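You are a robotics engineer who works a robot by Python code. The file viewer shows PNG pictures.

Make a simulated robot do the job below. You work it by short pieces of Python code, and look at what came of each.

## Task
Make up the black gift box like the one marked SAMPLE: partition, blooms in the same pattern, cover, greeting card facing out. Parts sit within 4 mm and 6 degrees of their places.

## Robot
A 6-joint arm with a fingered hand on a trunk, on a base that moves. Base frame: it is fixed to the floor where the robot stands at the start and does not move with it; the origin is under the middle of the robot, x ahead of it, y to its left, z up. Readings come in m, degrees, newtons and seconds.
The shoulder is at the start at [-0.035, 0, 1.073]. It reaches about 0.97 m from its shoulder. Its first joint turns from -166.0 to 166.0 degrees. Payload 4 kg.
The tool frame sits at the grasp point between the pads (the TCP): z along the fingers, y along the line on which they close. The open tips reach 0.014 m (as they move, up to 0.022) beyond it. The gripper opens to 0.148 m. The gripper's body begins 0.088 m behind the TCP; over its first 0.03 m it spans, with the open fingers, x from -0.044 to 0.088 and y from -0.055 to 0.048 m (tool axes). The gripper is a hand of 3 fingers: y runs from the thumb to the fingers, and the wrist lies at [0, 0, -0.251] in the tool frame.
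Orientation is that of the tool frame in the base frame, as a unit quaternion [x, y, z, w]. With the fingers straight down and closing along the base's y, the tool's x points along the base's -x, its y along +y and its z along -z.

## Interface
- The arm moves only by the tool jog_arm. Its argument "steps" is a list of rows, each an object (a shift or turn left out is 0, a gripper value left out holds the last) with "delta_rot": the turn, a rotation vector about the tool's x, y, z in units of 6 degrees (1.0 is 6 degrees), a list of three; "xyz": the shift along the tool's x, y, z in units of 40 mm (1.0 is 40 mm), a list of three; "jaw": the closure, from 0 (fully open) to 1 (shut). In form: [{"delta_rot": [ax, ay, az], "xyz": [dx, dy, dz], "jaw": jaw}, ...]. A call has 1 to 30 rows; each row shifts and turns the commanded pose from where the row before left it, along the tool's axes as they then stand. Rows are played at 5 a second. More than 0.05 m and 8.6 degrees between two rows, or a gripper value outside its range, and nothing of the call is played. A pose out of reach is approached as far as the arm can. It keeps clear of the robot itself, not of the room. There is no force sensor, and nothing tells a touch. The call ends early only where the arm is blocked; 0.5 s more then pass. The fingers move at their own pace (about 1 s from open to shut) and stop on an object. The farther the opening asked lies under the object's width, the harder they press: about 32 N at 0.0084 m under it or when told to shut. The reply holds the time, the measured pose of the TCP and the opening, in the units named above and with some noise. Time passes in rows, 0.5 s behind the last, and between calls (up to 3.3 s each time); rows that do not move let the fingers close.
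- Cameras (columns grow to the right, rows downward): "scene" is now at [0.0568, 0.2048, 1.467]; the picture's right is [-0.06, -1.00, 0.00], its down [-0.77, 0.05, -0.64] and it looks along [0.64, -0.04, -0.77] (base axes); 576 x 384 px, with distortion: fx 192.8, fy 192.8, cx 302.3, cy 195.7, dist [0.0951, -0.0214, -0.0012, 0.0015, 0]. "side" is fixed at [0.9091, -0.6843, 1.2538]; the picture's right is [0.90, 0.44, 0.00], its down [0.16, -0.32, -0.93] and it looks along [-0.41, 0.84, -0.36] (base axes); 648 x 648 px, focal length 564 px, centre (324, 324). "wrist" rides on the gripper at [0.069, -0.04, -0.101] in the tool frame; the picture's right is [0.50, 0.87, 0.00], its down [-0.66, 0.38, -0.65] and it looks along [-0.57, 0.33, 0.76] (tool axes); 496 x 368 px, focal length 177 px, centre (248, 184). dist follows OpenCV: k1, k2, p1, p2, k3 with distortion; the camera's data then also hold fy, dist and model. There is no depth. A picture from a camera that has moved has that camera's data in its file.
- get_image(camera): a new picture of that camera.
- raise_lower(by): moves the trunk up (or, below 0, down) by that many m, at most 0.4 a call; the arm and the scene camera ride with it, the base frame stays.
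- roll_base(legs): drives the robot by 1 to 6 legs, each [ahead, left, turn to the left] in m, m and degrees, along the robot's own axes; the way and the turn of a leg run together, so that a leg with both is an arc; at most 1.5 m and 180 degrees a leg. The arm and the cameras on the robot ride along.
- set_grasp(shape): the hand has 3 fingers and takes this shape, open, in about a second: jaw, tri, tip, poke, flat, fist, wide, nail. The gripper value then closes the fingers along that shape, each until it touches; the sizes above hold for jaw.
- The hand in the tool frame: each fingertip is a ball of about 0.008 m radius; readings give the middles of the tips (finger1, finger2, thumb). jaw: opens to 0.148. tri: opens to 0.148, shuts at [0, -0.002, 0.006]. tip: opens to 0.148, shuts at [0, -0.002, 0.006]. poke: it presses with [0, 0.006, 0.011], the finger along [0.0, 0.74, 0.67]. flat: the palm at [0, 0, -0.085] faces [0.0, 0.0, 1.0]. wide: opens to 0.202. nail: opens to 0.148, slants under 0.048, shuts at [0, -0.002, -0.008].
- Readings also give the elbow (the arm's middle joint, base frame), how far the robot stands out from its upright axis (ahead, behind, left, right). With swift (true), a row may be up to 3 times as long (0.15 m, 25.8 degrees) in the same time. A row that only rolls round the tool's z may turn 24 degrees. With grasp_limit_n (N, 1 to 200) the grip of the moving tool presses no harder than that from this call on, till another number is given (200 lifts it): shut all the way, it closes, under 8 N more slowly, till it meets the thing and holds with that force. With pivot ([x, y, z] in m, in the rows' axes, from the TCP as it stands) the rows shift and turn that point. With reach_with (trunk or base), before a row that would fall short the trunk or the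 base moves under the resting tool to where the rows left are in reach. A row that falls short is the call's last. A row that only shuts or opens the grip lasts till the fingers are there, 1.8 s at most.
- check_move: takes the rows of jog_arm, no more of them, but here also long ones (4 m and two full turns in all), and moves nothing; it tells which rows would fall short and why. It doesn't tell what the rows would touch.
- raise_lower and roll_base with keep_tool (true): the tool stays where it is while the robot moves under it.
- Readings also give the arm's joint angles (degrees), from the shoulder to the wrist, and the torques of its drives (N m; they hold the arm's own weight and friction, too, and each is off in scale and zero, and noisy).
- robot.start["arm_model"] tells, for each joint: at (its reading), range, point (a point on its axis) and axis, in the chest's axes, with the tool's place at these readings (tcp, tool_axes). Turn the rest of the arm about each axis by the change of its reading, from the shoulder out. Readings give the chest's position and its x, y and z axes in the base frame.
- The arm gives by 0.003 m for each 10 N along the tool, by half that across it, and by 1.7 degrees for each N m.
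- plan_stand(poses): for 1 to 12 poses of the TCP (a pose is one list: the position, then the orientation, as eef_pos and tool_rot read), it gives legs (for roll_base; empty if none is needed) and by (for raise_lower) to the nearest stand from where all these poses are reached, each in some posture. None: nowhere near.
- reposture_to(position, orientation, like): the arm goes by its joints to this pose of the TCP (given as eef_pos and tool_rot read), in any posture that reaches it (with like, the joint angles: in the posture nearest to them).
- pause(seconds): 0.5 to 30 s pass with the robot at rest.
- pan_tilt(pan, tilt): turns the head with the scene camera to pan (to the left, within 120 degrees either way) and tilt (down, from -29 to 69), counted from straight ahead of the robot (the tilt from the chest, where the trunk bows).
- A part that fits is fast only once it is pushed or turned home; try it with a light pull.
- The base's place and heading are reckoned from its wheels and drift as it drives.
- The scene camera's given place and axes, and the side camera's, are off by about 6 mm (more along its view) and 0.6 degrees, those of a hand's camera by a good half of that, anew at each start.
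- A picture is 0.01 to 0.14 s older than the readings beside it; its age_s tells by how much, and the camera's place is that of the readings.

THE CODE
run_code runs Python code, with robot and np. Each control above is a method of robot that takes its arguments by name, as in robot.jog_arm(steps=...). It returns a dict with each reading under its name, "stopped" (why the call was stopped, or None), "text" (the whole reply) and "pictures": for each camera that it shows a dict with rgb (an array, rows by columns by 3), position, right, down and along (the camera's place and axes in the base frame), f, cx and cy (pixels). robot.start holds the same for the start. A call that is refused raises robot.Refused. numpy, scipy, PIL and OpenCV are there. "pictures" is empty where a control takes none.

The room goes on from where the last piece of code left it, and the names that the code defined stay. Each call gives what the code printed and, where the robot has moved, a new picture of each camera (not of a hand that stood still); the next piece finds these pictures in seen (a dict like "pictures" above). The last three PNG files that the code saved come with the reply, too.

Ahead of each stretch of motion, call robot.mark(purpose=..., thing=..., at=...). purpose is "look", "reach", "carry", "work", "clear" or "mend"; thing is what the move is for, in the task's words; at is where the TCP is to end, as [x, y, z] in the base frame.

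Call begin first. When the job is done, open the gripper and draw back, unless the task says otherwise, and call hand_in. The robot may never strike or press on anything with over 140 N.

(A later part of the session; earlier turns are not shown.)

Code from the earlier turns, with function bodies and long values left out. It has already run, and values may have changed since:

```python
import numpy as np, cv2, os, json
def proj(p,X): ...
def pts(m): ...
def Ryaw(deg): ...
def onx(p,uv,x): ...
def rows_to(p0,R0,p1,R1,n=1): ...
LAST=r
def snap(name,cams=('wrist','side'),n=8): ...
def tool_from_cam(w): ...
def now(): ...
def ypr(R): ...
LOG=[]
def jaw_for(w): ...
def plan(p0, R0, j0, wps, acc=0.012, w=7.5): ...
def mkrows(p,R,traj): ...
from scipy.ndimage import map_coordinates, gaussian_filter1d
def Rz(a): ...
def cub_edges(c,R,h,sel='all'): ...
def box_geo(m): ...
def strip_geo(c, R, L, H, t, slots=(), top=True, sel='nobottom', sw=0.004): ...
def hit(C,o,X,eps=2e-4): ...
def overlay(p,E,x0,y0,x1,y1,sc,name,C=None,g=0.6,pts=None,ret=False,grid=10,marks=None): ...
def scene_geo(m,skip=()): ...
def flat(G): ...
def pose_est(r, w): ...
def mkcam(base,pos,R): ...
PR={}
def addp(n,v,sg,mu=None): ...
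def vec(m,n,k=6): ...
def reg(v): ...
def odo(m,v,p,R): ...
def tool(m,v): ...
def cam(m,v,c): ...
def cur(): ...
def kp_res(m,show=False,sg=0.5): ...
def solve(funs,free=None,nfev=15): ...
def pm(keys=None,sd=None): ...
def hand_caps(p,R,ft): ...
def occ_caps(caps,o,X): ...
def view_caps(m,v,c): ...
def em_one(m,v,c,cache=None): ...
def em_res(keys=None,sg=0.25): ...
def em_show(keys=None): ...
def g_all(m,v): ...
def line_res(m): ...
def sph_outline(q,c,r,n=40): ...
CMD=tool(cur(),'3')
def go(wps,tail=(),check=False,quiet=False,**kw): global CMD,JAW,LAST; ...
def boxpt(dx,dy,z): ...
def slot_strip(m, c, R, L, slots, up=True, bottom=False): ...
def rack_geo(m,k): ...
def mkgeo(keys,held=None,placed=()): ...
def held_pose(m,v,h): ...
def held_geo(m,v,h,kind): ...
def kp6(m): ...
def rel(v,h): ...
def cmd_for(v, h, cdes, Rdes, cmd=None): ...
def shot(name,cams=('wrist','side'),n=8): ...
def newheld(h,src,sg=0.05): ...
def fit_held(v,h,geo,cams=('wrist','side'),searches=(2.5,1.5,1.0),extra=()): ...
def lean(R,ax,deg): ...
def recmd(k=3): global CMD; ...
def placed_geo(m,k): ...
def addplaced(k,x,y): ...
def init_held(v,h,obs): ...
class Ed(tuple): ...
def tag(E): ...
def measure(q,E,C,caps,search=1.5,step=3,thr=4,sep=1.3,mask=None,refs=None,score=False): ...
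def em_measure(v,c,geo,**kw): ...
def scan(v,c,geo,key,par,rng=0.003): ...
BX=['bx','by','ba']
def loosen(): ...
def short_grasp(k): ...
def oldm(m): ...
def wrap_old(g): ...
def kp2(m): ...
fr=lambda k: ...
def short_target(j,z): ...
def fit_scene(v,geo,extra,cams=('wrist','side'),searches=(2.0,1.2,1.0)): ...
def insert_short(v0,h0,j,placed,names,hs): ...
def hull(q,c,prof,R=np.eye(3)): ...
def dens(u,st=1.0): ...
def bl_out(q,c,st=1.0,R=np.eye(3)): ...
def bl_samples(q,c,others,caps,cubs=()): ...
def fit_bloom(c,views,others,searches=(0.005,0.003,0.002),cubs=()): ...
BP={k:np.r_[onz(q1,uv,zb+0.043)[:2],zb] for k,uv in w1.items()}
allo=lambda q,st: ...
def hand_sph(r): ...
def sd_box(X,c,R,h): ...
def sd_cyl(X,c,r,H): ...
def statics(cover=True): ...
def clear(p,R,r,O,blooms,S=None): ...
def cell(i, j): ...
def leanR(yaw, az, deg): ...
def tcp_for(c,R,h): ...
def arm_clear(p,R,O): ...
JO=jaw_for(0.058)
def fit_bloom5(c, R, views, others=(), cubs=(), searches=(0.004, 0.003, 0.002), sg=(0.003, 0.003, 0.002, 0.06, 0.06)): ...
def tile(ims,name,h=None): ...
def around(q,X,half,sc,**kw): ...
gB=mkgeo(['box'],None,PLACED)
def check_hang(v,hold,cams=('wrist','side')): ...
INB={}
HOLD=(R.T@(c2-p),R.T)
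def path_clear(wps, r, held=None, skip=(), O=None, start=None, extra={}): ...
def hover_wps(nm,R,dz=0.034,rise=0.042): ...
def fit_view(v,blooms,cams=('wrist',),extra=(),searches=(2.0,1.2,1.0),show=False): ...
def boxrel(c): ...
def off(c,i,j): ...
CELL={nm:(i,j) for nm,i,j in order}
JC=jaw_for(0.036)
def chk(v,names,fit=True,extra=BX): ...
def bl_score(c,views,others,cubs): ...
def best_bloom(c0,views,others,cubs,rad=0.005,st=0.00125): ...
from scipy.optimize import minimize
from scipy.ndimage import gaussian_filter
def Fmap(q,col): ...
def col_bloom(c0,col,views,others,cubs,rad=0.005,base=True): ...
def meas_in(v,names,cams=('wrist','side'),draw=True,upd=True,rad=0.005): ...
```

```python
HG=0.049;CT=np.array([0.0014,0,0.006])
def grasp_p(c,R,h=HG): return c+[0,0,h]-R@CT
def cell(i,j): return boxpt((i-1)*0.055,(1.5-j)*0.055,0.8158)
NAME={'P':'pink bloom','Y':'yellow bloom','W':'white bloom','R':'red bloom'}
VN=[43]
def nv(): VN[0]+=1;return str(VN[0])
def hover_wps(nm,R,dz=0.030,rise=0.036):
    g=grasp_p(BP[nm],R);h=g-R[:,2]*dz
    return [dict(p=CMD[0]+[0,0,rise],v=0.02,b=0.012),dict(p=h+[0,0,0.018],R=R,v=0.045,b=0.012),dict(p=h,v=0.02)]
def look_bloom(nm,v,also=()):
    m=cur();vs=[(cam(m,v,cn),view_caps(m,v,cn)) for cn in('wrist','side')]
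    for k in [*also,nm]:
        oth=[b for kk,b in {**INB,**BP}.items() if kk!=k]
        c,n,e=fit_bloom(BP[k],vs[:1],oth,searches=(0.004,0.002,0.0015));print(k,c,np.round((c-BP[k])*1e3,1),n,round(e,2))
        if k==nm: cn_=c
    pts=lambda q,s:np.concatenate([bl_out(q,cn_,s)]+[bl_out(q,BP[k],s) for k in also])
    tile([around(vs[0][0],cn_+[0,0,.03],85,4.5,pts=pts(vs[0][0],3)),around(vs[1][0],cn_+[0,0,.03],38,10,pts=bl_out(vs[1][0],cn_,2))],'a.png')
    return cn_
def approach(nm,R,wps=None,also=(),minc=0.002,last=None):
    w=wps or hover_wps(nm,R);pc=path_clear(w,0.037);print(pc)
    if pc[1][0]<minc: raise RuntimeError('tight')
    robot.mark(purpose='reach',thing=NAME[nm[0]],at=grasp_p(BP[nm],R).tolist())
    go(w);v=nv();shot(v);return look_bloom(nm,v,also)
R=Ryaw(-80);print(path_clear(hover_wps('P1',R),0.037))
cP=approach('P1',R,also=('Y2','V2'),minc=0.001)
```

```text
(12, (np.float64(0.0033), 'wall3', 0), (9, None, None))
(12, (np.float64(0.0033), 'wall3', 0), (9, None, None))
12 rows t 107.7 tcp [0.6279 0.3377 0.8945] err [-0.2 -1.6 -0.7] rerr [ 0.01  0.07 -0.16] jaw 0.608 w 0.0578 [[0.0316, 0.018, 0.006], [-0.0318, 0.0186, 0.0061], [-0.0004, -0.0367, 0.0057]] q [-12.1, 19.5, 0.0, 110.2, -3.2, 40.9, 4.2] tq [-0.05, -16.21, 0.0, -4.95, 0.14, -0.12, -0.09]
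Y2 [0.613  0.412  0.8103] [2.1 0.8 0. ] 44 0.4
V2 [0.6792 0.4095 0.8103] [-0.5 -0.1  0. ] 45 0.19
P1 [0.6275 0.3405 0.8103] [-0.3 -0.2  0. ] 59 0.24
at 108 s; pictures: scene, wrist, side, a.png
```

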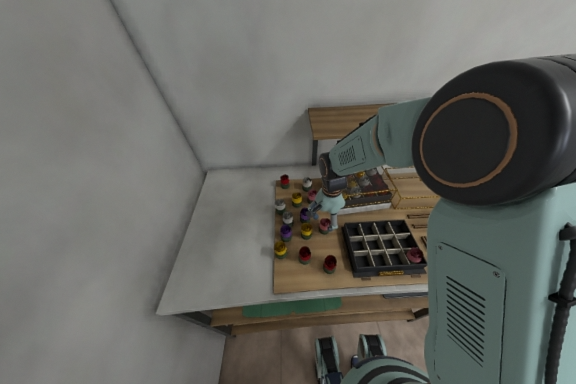

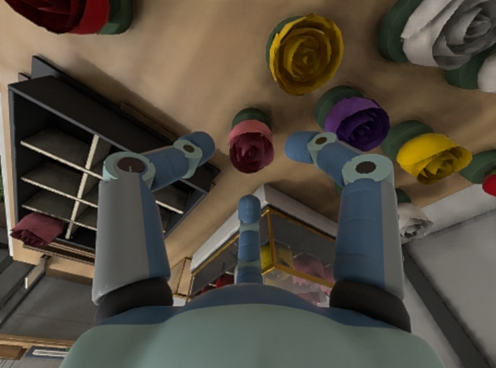

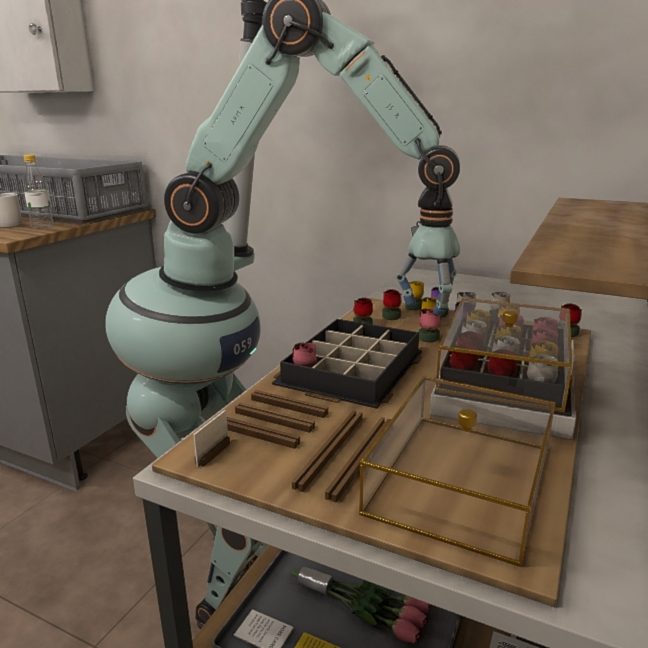

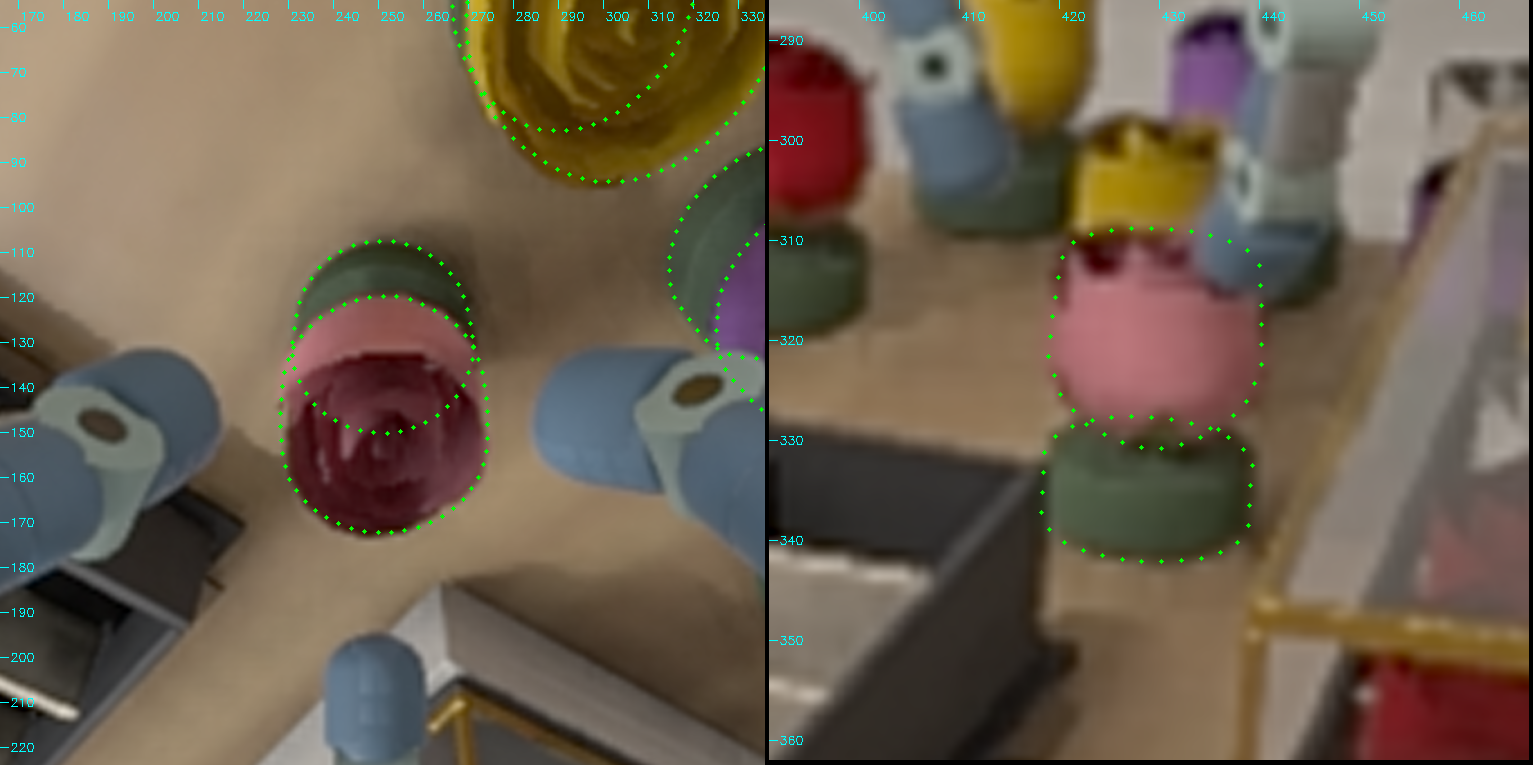

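```python
def grip(nm,c,v,R=None,h=HG):
    global HOLD
    m=cur();pm_,Rm=tool(m,v);R=CMD[1] if R is None else R
    d=grasp_p(c,R,h)-pm_;p=CMD[0]+d
    robot.mark(purpose='reach',thing=NAME[nm[0]],at=p.tolist())
    go([dict(p=p,R=R,v=0.011)],tail=[JC],grasp_limit_n=4)
    pm_,Rm=LOG[-1][1:3];HOLD=(Rm.T@(c-pm_),Rm.T);print('foot in tool',HOLD[0],'radii',[round(float(np.hypot(*t[:2])),4) for t in LAST['fingertips']])
    return all(0.0245<np.hypot(*t[:2])<0.0295 for t in LAST['fingertips'])
def carry_wps(nm,yaw,lift=0.074,hov=0.040,Rp=None,back=(0,0,0)):
    i,j=CELL[nm];Rp=Ryaw(yaw) if Rp is None else Rp;tp=cell(i,j)-Rp@HOLD[0]
    top=CMD[0]+[0,0,lift]+np.array(back)
    return [dict(p=top,v=0.025,b=0.014),dict(p=np.r_[tp[:2],max(top[2],tp[2]+0.072)],R=Rp,v=0.04,b=0.014),dict(p=tp+[0,0,hov],v=0.018)]
def hang(nm,v):
    loosen();p,R=tool(cur(),v);hb=p+R@HOLD[0]
    fit_view(v,list(INB.values())+[hb],cams=('wrist','side'),extra=BX,show=True);print({k:round(float(PR[k][0]),4) for k in BX})
    c,Rb=check_hang(v,HOLD);print('foot off',off(c,*CELL[nm]),'head off',off(c+Rb[:,2]*0.045,*CELL[nm]));return c,Rb
def carry(nm,wps,minc=0.003):
    pc=path_clear(wps,0.027,held=HOLD,skip=(nm,));print(pc)
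    if min(pc[1][0],pc[2][0])<minc: raise RuntimeError('tight')
    robot.mark(purpose='carry',thing=NAME[nm[0]],at=(cell(*CELL[nm])-wps[-2]['R']@HOLD[0]).tolist())
    go(wps);BP.pop(nm);v=nv();shot(v);return hang(nm,v)
if grip('P1',cP,'44'):
    w=carry_wps('P1',-60);c,Rb=carry('P1',w)
```

```text
5 rows t 110.0 tcp [0.6279 0.3414 0.8659] err [ 0.   0.6 -0.1] rerr [ 0.01 -0.09 -0.12] jaw 0.757 w 0.04 [[0.0241, 0.0142, 0.006], [-0.0234, 0.0142, 0.0061], [0.0, -0.0269, 0.0056]] q [-12.3, 22.7, 0.0, 110.8, -3.5, 37.0, 4.7] tq [-0.27, -16.53, 0.21, -5.05, 0.06, -0.03, -0.02]
foot in tool [-0.0008 -0.0007  0.0556] radii [0.028, 0.0274, 0.0269]
(14, (np.float64(0.013099999999999999), 'Y2', 0), (np.float64(0.0066), 'wall1', 13))
14 rows t 113.2 tcp [0.4909 0.1264 0.91  ] err [-0.1 -0.5 -1.5] rerr [-0.11 -0.1  -0.25] jaw 0.757 w 0.0393 [[0.0241, 0.0142, 0.006], [-0.0229, 0.0126, 0.0061], [0.0, -0.0269, 0.0056]] q [21.2, 4.1, 0.0, 133.5, 6.3, 33.3, -56.3] tq [0.37, -11.66, -0.06, -4.68, -0.01, -0.02, 0.02]
45 wrist 826 mad 0.22 rms 0.34 | 45 side 159 mad 0.22 rms 0.33 | 
view 45 [-0.4  0.2  0.5] [-0.03  0.01 -0.08]
{'bx': 0.5455, 'by': 0.1538, 'ba': 0.0064}
foot [0.4904 0.1272 0.8545] axis [ 0.4 -1. ] [50, 46] in tool [0.0007 0.0002 0.0559]
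foot off [-0.3  1.3] head off [-0.   0.5]
at 113 s; pictures: scene, wrist, side, a.png
```

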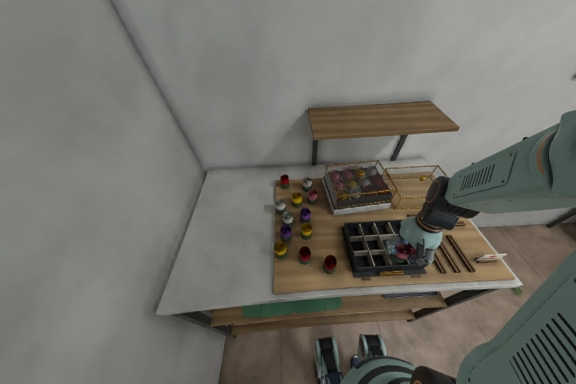

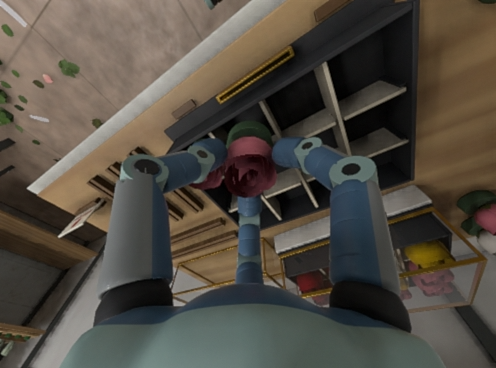

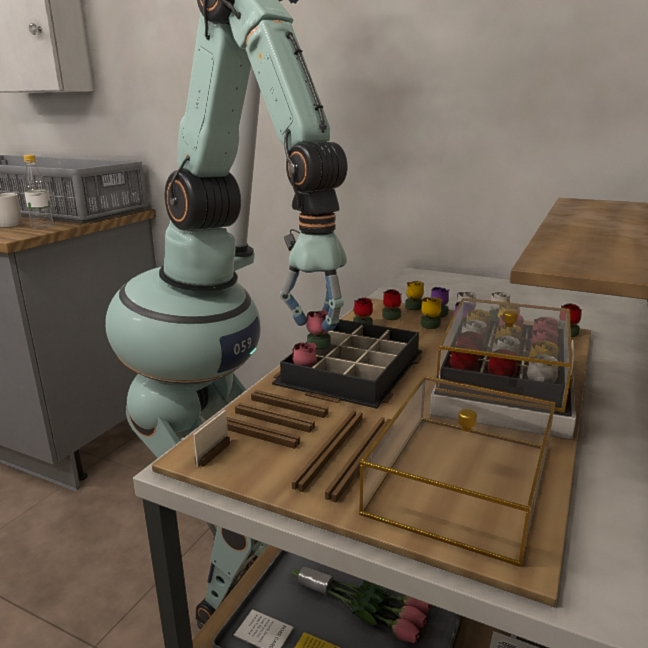

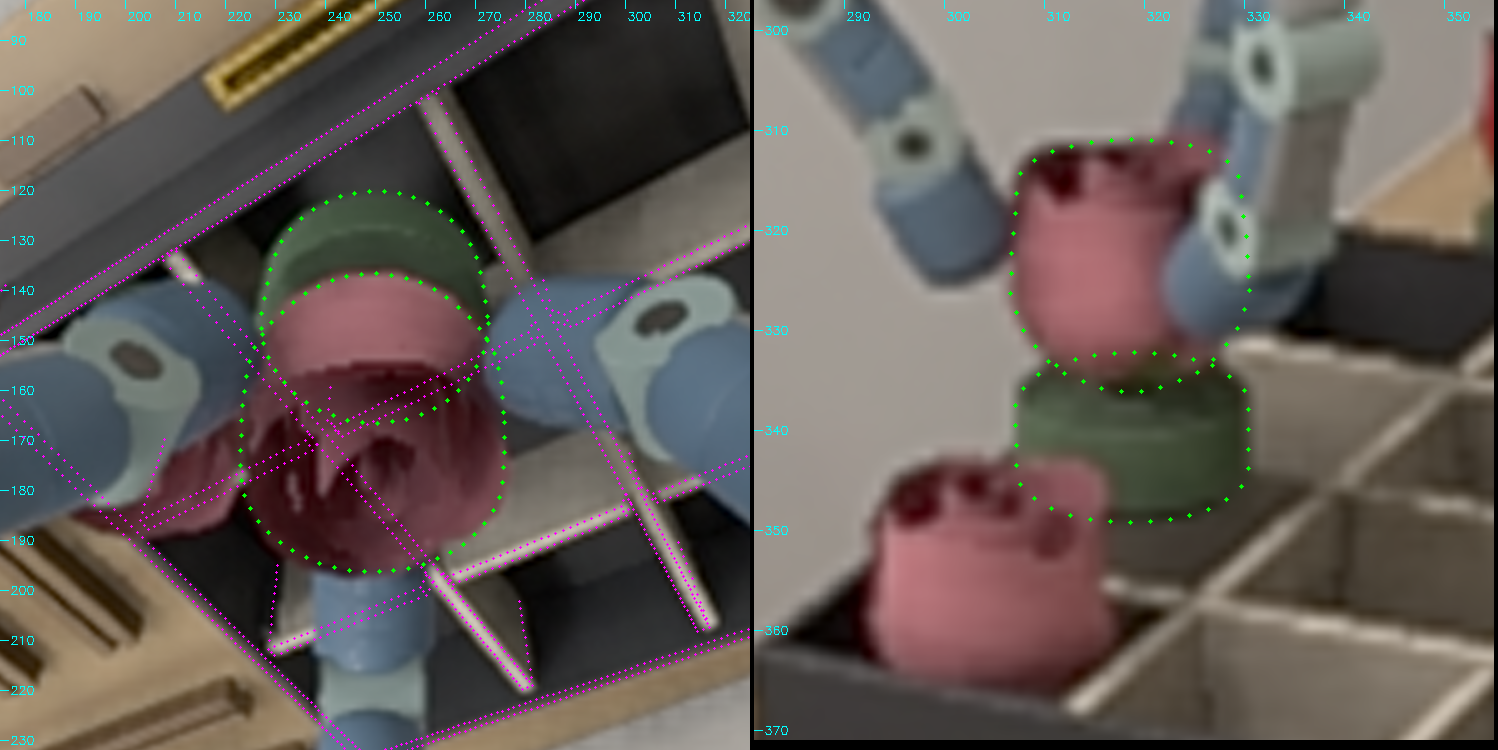

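```python
def place(nm,c,Rb,v,extra_dn=0.0008):
    global HOLD
    i,j=CELL[nm];m=cur();pm_,Rm=tool(m,v);cc=c+Rb[:,2]*0.0
    mid=np.r_[(c+Rb[:,2]*0.012)[:2],c[2]];HOLD=(Rm.T@(mid-pm_),HOLD[1])
    p=CMD[0]+cell(i,j)-mid-[0,0,extra_dn]
    robot.mark(purpose='carry',thing=NAME[nm[0]],at=p.tolist())
    go([dict(p=p,v=0.011)],grasp_limit_n=2)
    v2=nv();shot(v2,cams=('wrist',));p2,R2=tool(cur(),v2);f=p2+R2@HOLD[0]
    fit_view(v2,list(INB.values())+[f]);p2,R2=tool(cur(),v2);f=p2+R2@HOLD[0];o=off(f,i,j);dz=f[2]-0.8158;print('foot off',o,'dz',round(dz*1e3,1))
    if np.linalg.norm(o)>4.5 or dz>0.004: raise RuntimeError('look first')
    w=[]
    if np.linalg.norm(o)>1.9 or dz>0.0012:
        d=cell(i,j)-f;d[:2]*=0.8;d[2]=min(d[2],0);w=[dict(p=CMD[0]+d,v=0.005)];print('trim',d)
    else: robot.mark(purpose='clear',thing=NAME[nm[0]],at=CMD[0].tolist())
    go(w,tail=[JO]);INB[nm]=cell(i,j);chk(nv(),[nm])
    return np.linalg.norm(off(INB[nm],i,j))
print(place('P1',c,Rb,'45'))
```

```text
5 rows t 114.7 tcp [0.4918 0.1249 0.8719] err [ 0.6 -1.  -0. ] rerr [-0.12 -0.18 -0.33] jaw 0.757 w 0.0401 [[0.0238, 0.0143, 0.0054], [-0.0234, 0.0129, 0.0058], [0.0006, -0.0282, 0.006]] q [21.0, 9.8, 0.0, 134.6, 7.7, 26.5, -57.6] tq [1.27, -11.63, 0.85, -3.63, 0.23, -0.1, -0.07]
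view 46 [-0.3  0.4  0.3] [-0.04 -0.03 -0.05]
foot off [ 0.9 -0.2] dz 0.4
1 rows t 115.8 tcp [0.4918 0.1248 0.8722] err [ 0.6 -1.1  0.2] rerr [-0.14 -0.21 -0.33] jaw 0.608 w 0.0572 [[0.0325, 0.0177, 0.006], [-0.0318, 0.0177, 0.0062], [-0.0005, -0.0376, 0.0058]] q [21.0, 9.7, 0.0, 134.6, 7.7, 26.5, -57.6] tq [1.07, -11.71, 0.11, -4.05, 0.05, 0.03, 0.0]
47 wrist 878 mad 0.27 rms 0.39 | 47 side 151 mad 0.20 rms 0.32 | 
view 47 [-0.5  0.3  0.1] [-0.04  0.03 -0.06]
{'bx': 0.5456, 'by': 0.1537, 'ba': 0.0061} tcp [0.4913 0.1251 0.8723]
47 P1 colour [-0.1  0.1] 0.46 edge [ 0.2 -0.5] 60 0.25
0.5385164807134505
at 116 s; pictures: scene, wrist, side, a.png
```

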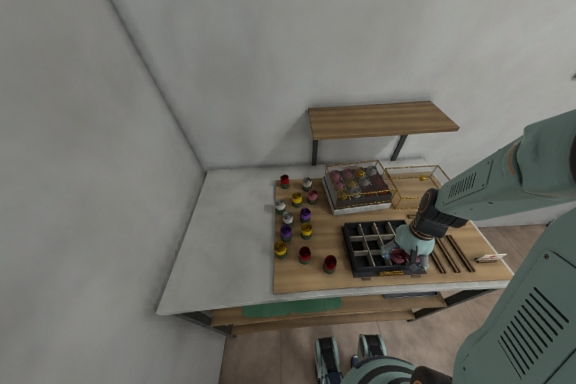

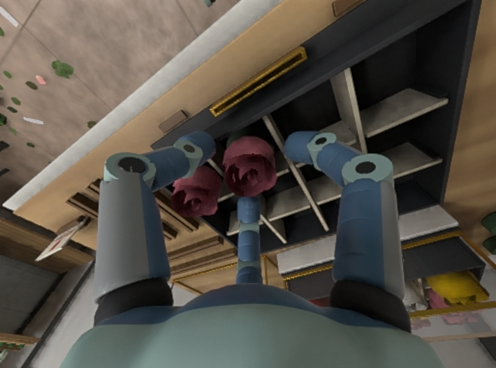

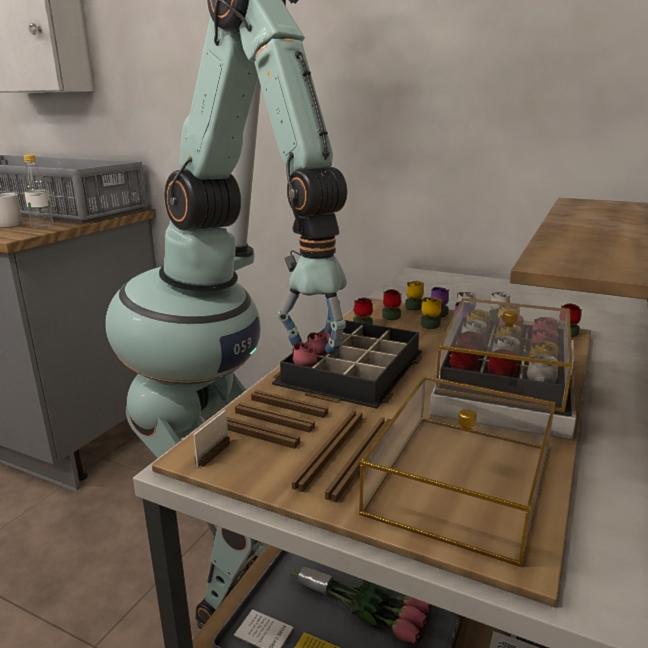

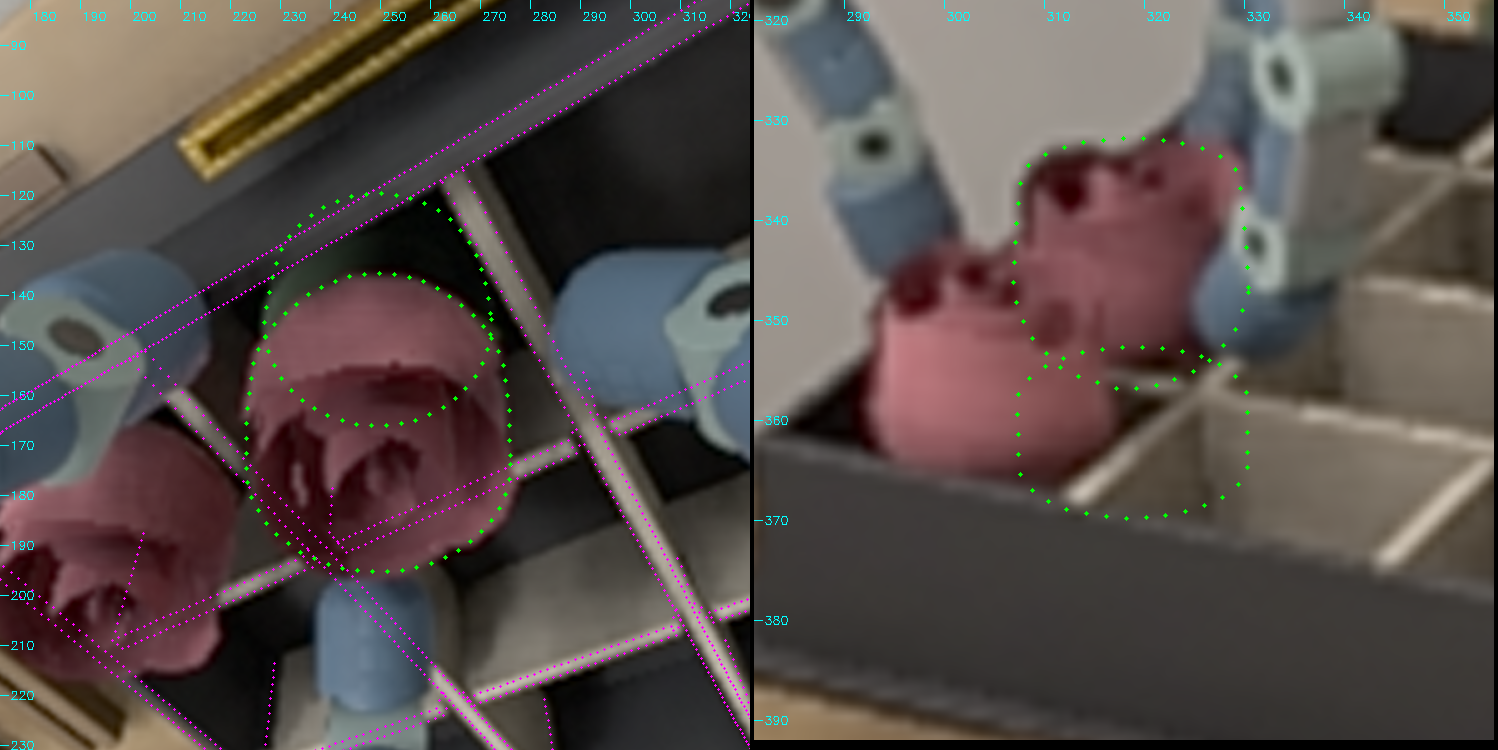

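```python
def yaw_tab(nm,Rf=Ryaw,ys=range(-130,31,10)):
    O=statics();B={k:v for k,v in {**BP,**INB}.items() if k!=nm};out=[]
    for y in ys:
        R=Rf(y);d,k=clear(grasp_p(BP[nm],R),R,0.037,O,B);out.append((y,round(float(d)*1e3,1),k))
    print(out);return out
t=yaw_tab('Y2')
y=max([x for x in t if -110<=x[0]<=-20],key=lambda x:min(x[1],9)-abs(x[0]+60)*0.02);print(y)
if y[1]>5: cP=approach('Y2',Ryaw(y[0]),also=('V1','V2','W1','R2'))
```

```text
[(-130, -0.7, 'V2'), (-120, 6.2, 'V2'), (-110, 10.6, 'W1'), (-100, 8.8, 'W1'), (-90, 10.1, 'W1'), (-80, 6.6, 'V1'), (-70, 1.1, 'V1'), (-60, -1.6, 'V1'), (-50, -2.2, 'V2'), (-40, -6.5, 'V2'), (-30, -7.3, 'V2'), (-20, -6.3, 'V2'), (-10, -1.6, 'V2'), (0, 5.6, 'V2'), (10, 8.5, 'W1'), (20, 6.5, 'W1'), (30, 7.9, 'W1')]
(-90, 10.1, 'W1')
(13, (np.float64(0.0040999999999999995), 'wall1', 0), (9, None, None))
13 rows t 118.8 tcp [0.6109 0.4084 0.8943] err [ 0.1 -1.4 -1. ] rerr [ 0.17 -0.07  0.08] jaw 0.608 w 0.0575 [[0.0325, 0.0177, 0.006], [-0.0318, 0.0177, 0.0062], [-0.0005, -0.0376, 0.0058]] q [-21.2, 20.2, 0.0, 109.7, -5.2, 41.0, 24.4] tq [-0.12, -16.86, 0.24, -4.94, 0.17, -0.12, -0.05]
V1 [0.6081 0.4868 0.8103] [ 0.8 -0.3  0. ] 53 0.34
V2 [0.6802 0.4095 0.8103] [ 0.6 -0.2  0. ] 23 0.24
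W1 [0.6676 0.479  0.8103] [0.2 0.4 0. ] 49 0.25
R2 [0.5195 0.4259 0.8103] [0.6 0.7 0. ] 51 0.19
Y2 [0.611  0.4118 0.8103] [0.2 0.5 0. ] 59 0.25
at 119 s; pictures: scene, wrist, side, a.png
```

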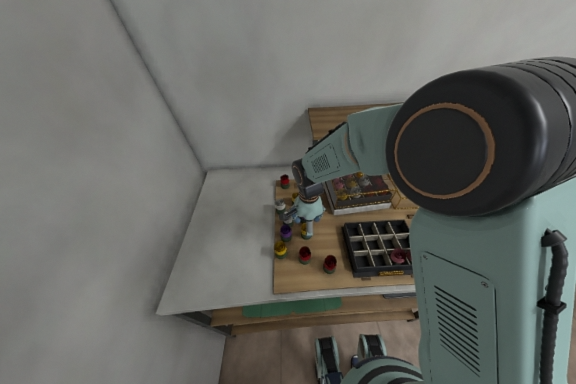

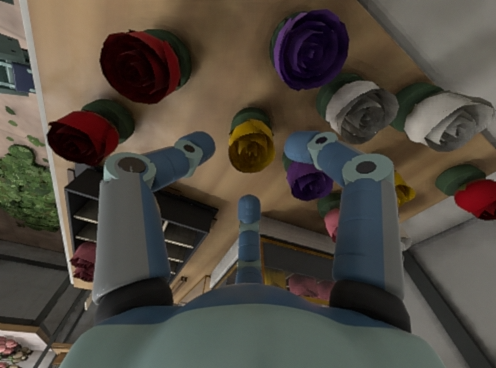

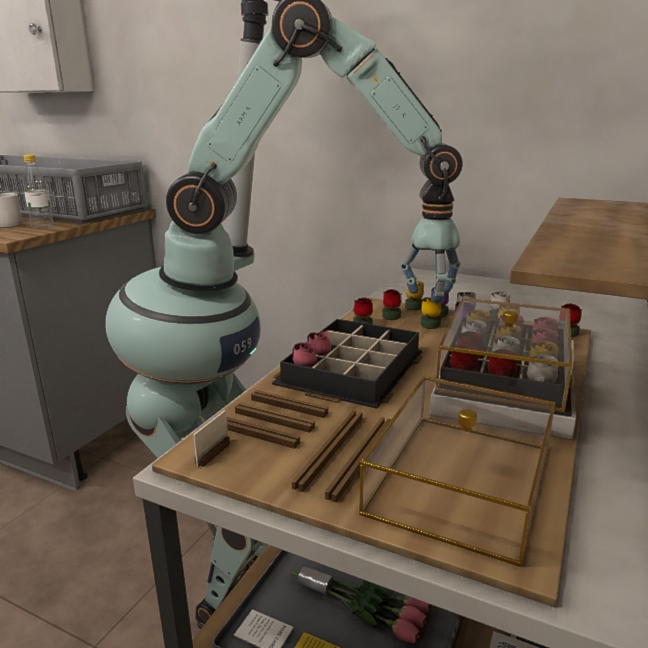

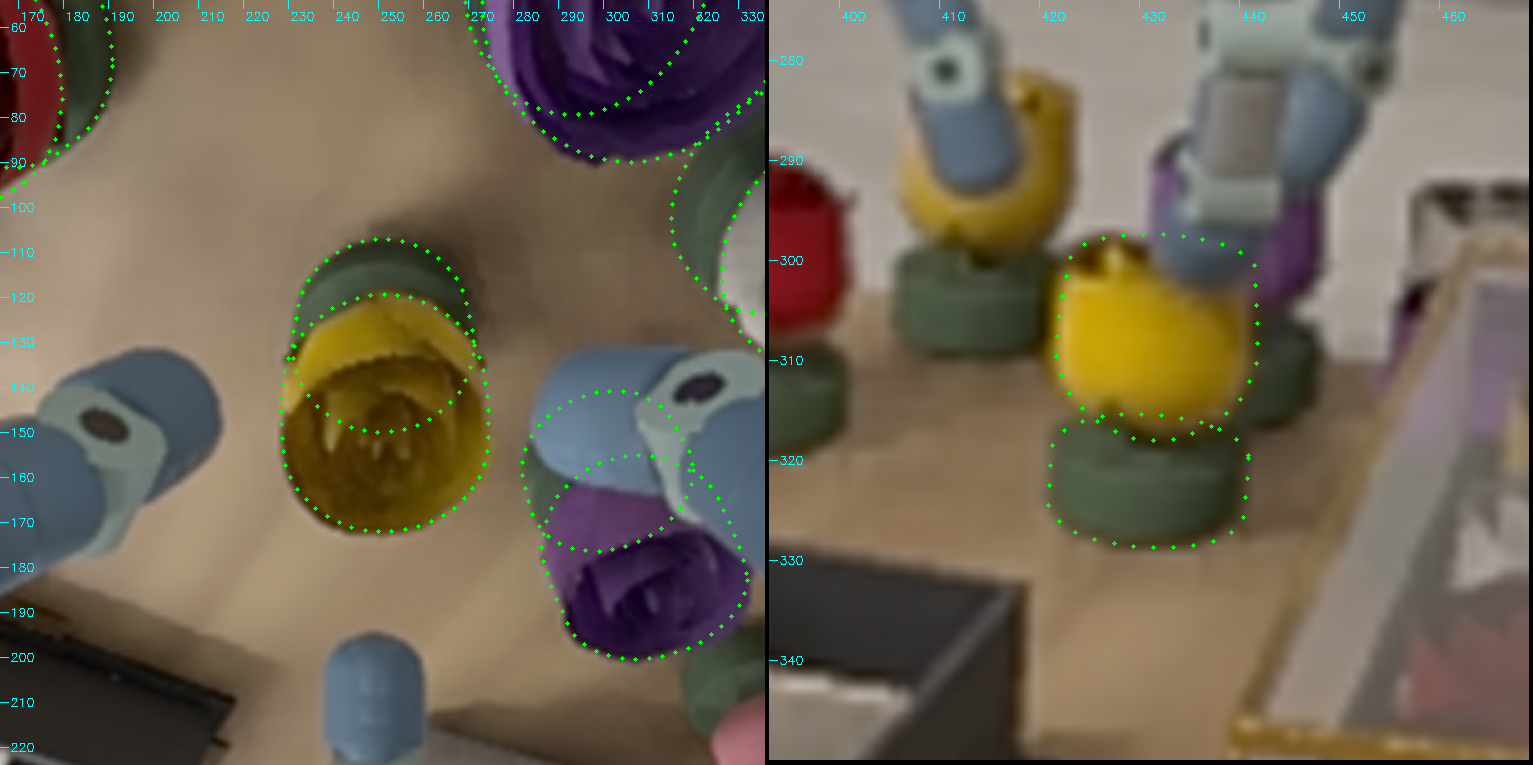

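```python
def grip(nm,c,v,R=None,h=HG,k=0.25):
    global HOLD
    m=cur();pm_,Rm=tool(m,v);R=CMD[1] if R is None else R
    p=grasp_p(c,R,h)-k*(pm_-CMD[0])
    robot.mark(purpose='reach',thing=NAME[nm[0]],at=p.tolist())
    go([dict(p=p,R=R,v=0.011)],tail=[JC],grasp_limit_n=4)
    pm_,Rm=LOG[-1][1:3];f=Rm.T@(c-pm_);print('foot in tool',f,'radii',[round(float(np.hypot(*t[:2])),4) for t in LAST['fingertips']])
    g=Rm.T@(c+[0,0,h]-pm_);HOLD=(f+0.6*np.r_[CT[:2]-g[:2],0],Rm.T)
    return all(0.0245<np.hypot(*t[:2])<0.0295 for t in LAST['fingertips'])
if grip('Y2',cP,str(VN[0])):
    w=carry_wps('Y2',-60);c,Rb=carry('Y2',w)
```

```text
5 rows t 121.3 tcp [0.6097 0.4093 0.865 ] err [-1.3 -1.4 -0.5] rerr [ 0.23 -0.08  0.06] jaw 0.757 w 0.0405 [[0.0247, 0.0139, 0.0056], [-0.0243, 0.0144, 0.0052], [0.0008, -0.0265, 0.0066]] q [-21.1, 23.2, 0.0, 110.6, -5.6, 37.1, 24.9] tq [-0.55, -16.51, 0.05, -5.15, 0.01, 0.04, -0.02]
foot in tool [0.0022 0.0013 0.0547] radii [0.0283, 0.0282, 0.0265]
(14, (np.float64(0.0154), 'W1', 0), (np.float64(0.0067), 'wall1', 13))
14 rows t 124.4 tcp [0.4893 0.1795 0.91  ] err [-1.6  0.3 -0.6] rerr [-0.11  0.23 -0.16] jaw 0.757 w 0.039 [[0.0237, 0.0145, 0.0058], [-0.0243, 0.0144, 0.0052], [0.0008, -0.0265, 0.0066]] q [12.1, 2.1, 0.0, 136.0, 3.5, 32.6, -45.1] tq [-0.07, -10.52, 0.05, -4.79, 0.0, 0.07, -0.03]
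49 wrist 492 mad 0.30 rms 0.42 | 49 side 163 mad 0.23 rms 0.35 | 
view 49 [-0.6  0.1  0.4] [-0.1   0.01 -0.17]
{'bx': 0.5455, 'by': 0.1539, 'ba': 0.0075}
foot [0.4888 0.1795 0.8548] axis [2.3 0.9] [49, 41] in tool [0.     0.0004 0.0556]
foot off [-1.5 -1.4] head off [ 0.3 -0.7]
at 124 s; pictures: scene, wrist, side, a.png
```

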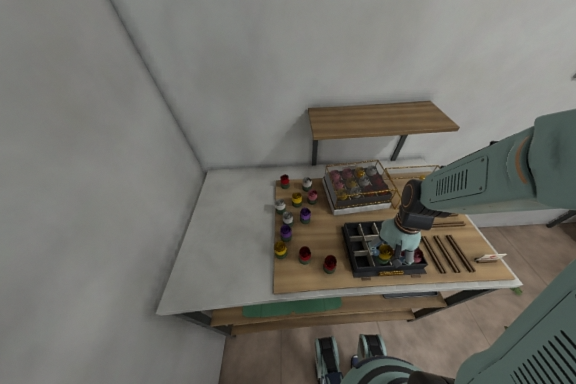

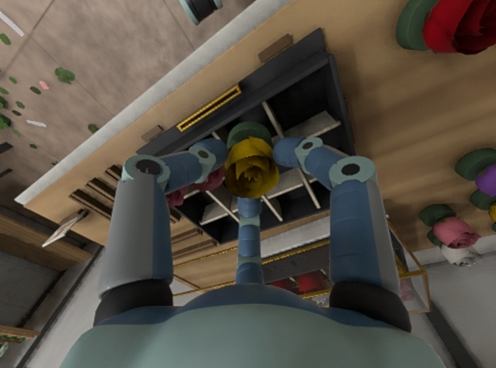

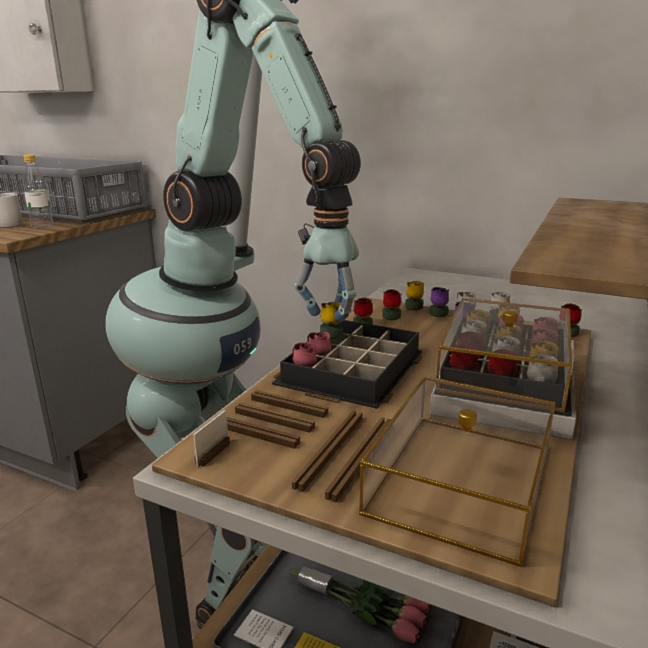

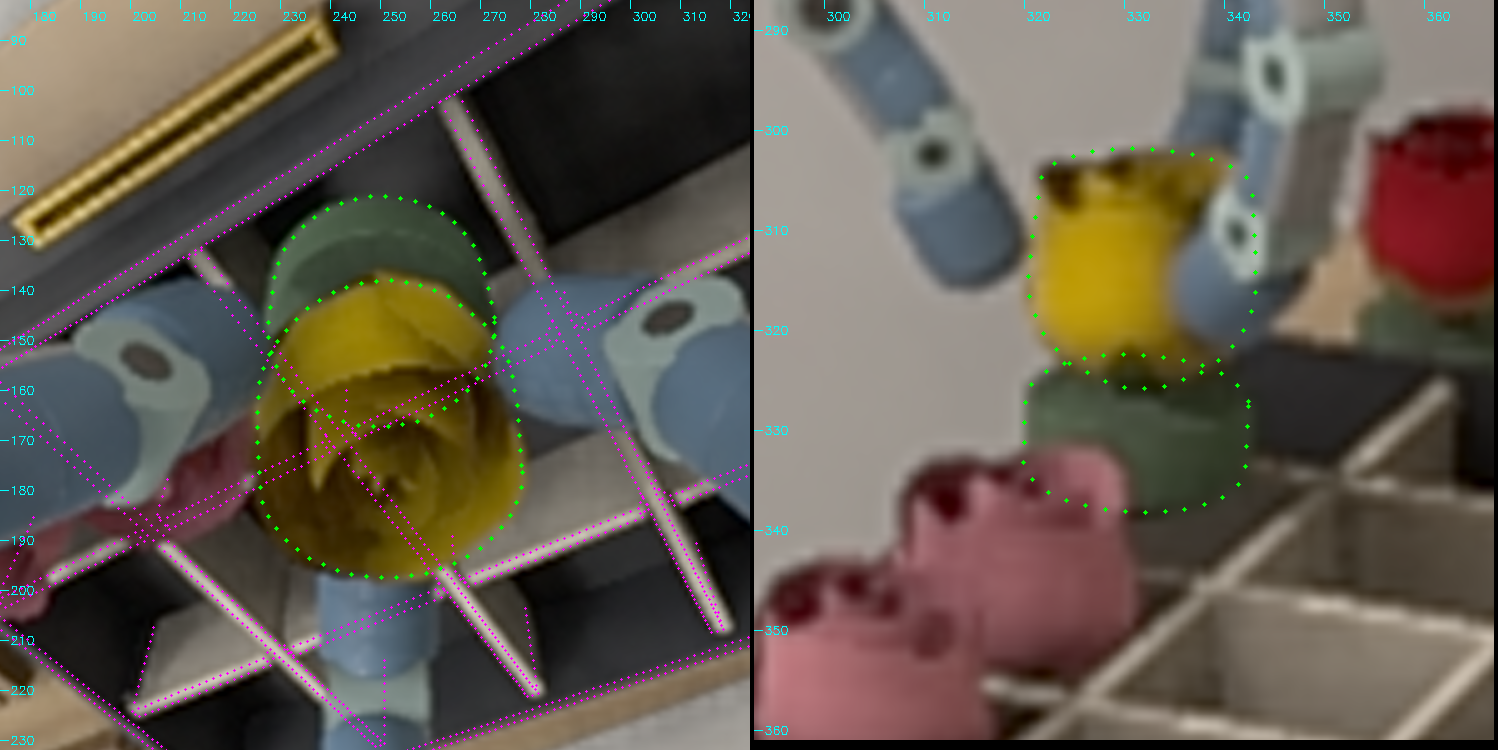

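```python
def place(nm,c,Rb,v,extra_dn=0.0008,dR=None):
    global HOLD
    i,j=CELL[nm];m=cur();pm_,Rm=tool(m,v);err=LOG[-1][1]-CMD[0]
    mid=np.r_[(c+Rb[:,2]*0.008)[:2],c[2]];HOLD=(Rm.T@(mid-pm_),HOLD[1])
    R=CMD[1];p=CMD[0]+cell(i,j)-mid-[0,0,extra_dn]+0.45*np.r_[err[:2],0]
    if dR is not None:
        R=dR@CMD[1];p=p+(Rm@HOLD[0]-dR@Rm@HOLD[0])
    robot.mark(purpose='carry',thing=NAME[nm[0]],at=p.tolist())
    go([dict(p=p,R=R,v=0.011)],grasp_limit_n=2)
    v2=nv();shot(v2,cams=('wrist',));p2,R2=tool(cur(),v2);f=p2+R2@HOLD[0]
    fit_view(v2,list(INB.values())+[f]);p2,R2=tool(cur(),v2);f=p2+R2@HOLD[0];o=off(f,i,j);dz=f[2]-0.8158;print('foot off',o,'dz',round(dz*1e3,1))
    if np.linalg.norm(o)>4.5 or dz>0.004: raise RuntimeError('look first')
    w=[]
    if np.linalg.norm(o)>1.9 or dz>0.0012:
        d=cell(i,j)-f;d[:2]*=0.8;d[2]=min(d[2],0);w=[dict(p=CMD[0]+d,v=0.005)];print('trim',d)
    else: robot.mark(purpose='clear',thing=NAME[nm[0]],at=CMD[0].tolist())
    go(w,tail=[JO]);INB[nm]=cell(i,j);chk(nv(),[nm])
    return np.linalg.norm(off(INB[nm],i,j))
e=place('Y2',c,Rb,str(VN[0]));print(e)
t=yaw_tab('W1')
```

```text
5 rows t 125.9 tcp [0.4904 0.1801 0.8703] err [-1.  -0.5 -0.5] rerr [-0.14  0.17 -0.15] jaw 0.757 w 0.039 [[0.0253, 0.0136, 0.006], [-0.0243, 0.0142, 0.0057], [0.0008, -0.0265, 0.0066]] q [11.6, 8.2, 0.0, 137.3, 4.2, 25.2, -45.4] tq [1.09, -10.89, 0.17, -3.53, -0.06, 0.07, 0.0]
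view 50 [-0.6  0.   1.2] [-0.01  0.05 -0.15]
foot off [-0.1 -0.7] dz 0.1
1 rows t 127.1 tcp [0.4904 0.18   0.87  ] err [-1.  -0.6 -0.7] rerr [-0.12  0.22 -0.15] jaw 0.608 w 0.0586 [[0.0326, 0.019, 0.006], [-0.032, 0.0186, 0.0062], [0.0, -0.038, 0.0067]] q [11.6, 8.2, 0.0, 137.3, 4.2, 25.2, -45.4] tq [0.42, -11.69, 0.1, -3.61, 0.06, 0.04, -0.02]
51 wrist 510 mad 0.29 rms 0.45 | 51 side 157 mad 0.22 rms 0.29 | 
view 51 [-0.5  0.2  0.8] [-0.09 -0.01 -0.21]
{'bx': 0.5456, 'by': 0.1538, 'ba': 0.0075} tcp [0.4899 0.1802 0.8708]
51 Y2 colour [ 1.  -0.1] 0.42 edge [ 1.6 -0.2] 60 0.25
1.61245154965971
[(-130, -3.8, 'W2'), (-120, -5.2, 'V2'), (-110, -8.1, 'V1'), (-100, -8.7, 'V1'), (-90, -8.1, 'V1'), (-80, -3.7, 'V1'), (-70, 2.3, 'V1'), (-60, 9.1, 'V1'), (-50, 16.1, 'V1'), (-40, 12.0, 'W2'), (-30, 3.9, 'W2'), (-20, -2.3, 'W2'), (-10, -5.0, 'W2'), (0, -5.2, 'W2'), (10, -8.9, 'V1'), (20, -10.8, 'V1'), (30, -10.8, 'V1')]
at 127 s; pictures: scene, wrist, side, a.png
```

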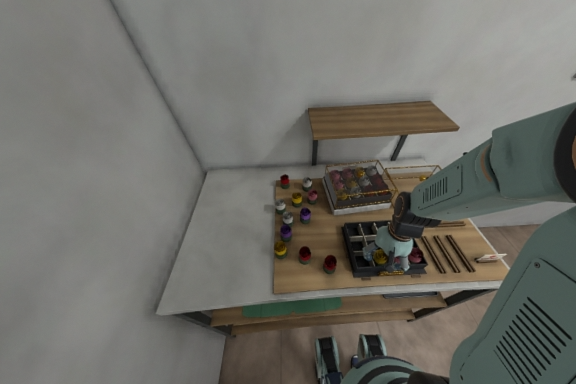

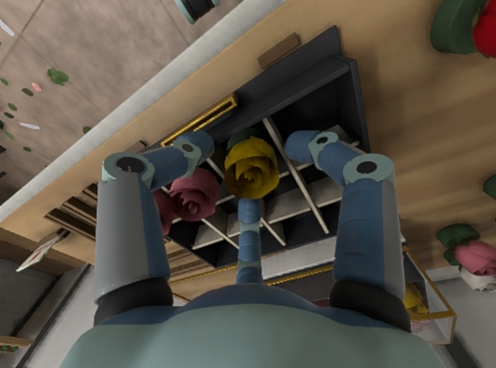

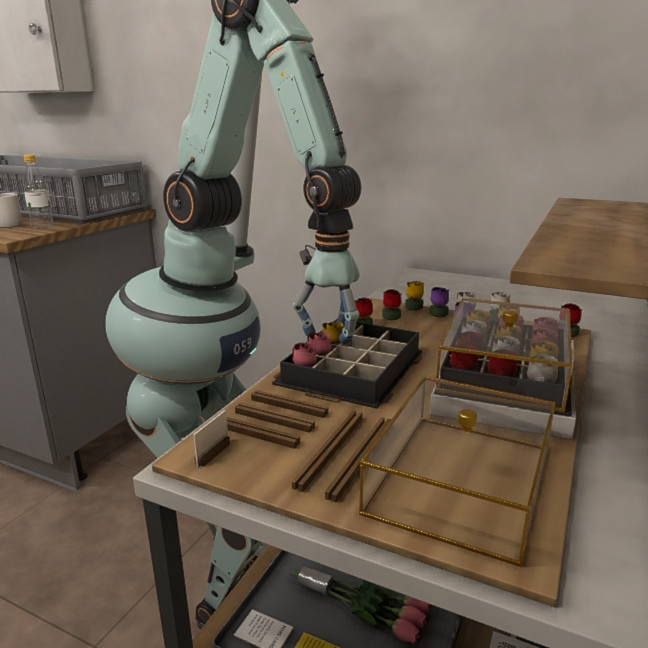

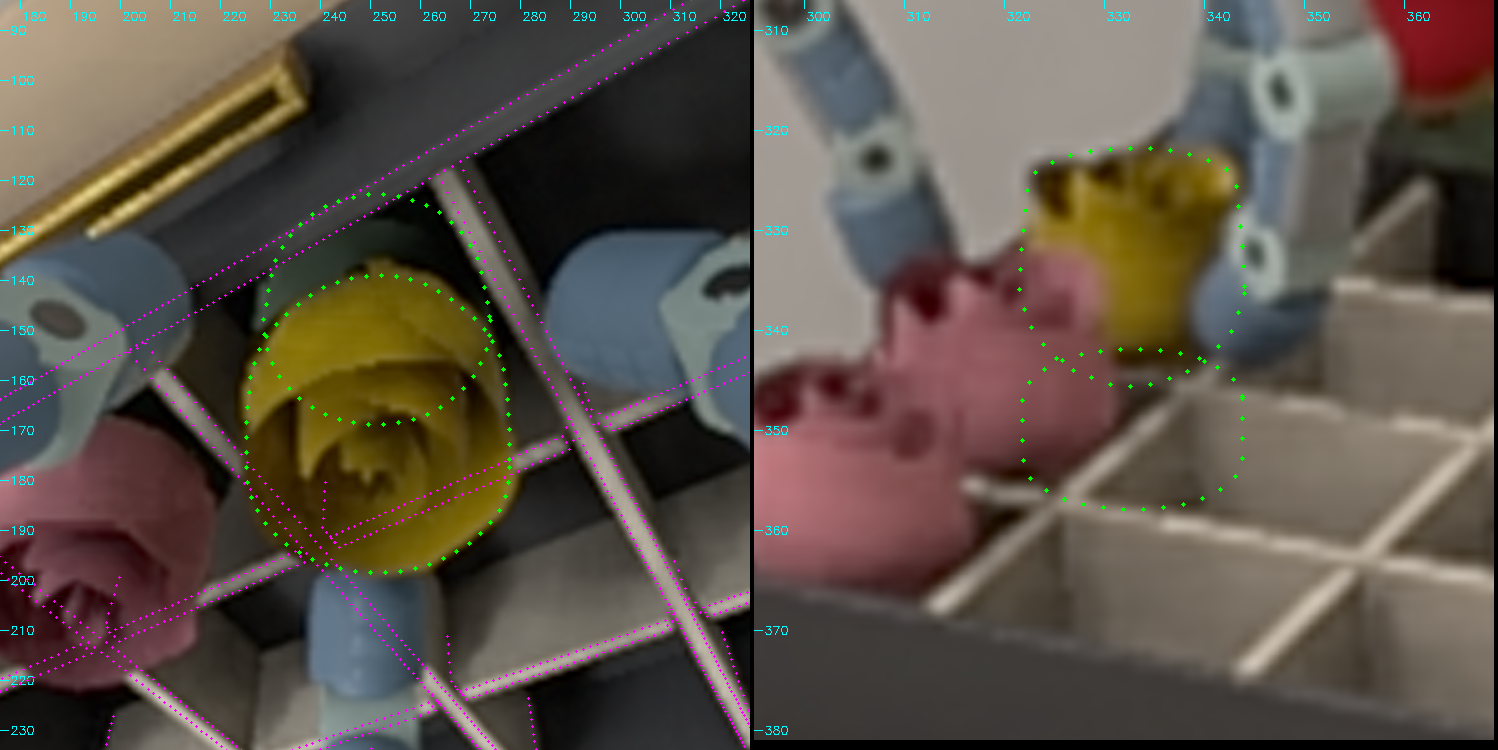

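```python
cP=approach('W1',Ryaw(-50),also=('V1','V2','W2','Y3'))
```

```text
(13, (np.float64(0.0029), 'wall1', 0), (9, None, None))
13 rows t 130.2 tcp [0.6669 0.4764 0.8939] err [-1.4 -1.2 -1.3] rerr [ 0.02  0.14 -0.36] jaw 0.608 w 0.0584 [[0.0326, 0.019, 0.006], [-0.032, 0.0186, 0.0062], [-0.0003, -0.0373, 0.0065]] q [-25.9, 30.0, 0.0, 91.9, -5.5, 49.6, -10.8] tq [-1.06, -19.09, 0.22, -5.52, 0.15, -0.03, -0.02]
V1 [0.6074 0.4866 0.8103] [ 0.1 -0.6  0. ] 39 0.41
V2 [0.6798 0.4101 0.8103] [0.1 0.4 0. ] 27 0.25
W2 [0.7332 0.5082 0.8103] [ 0.1 -0.5  0. ] 42 0.17
Y3 [0.7633 0.4387 0.8103] [-0. -0.  0.] 36 0.36
W1 [0.6672 0.479  0.8103] [-0.2  0.3  0. ] 59 0.25
at 130 s; pictures: scene, wrist, side, a.png
```

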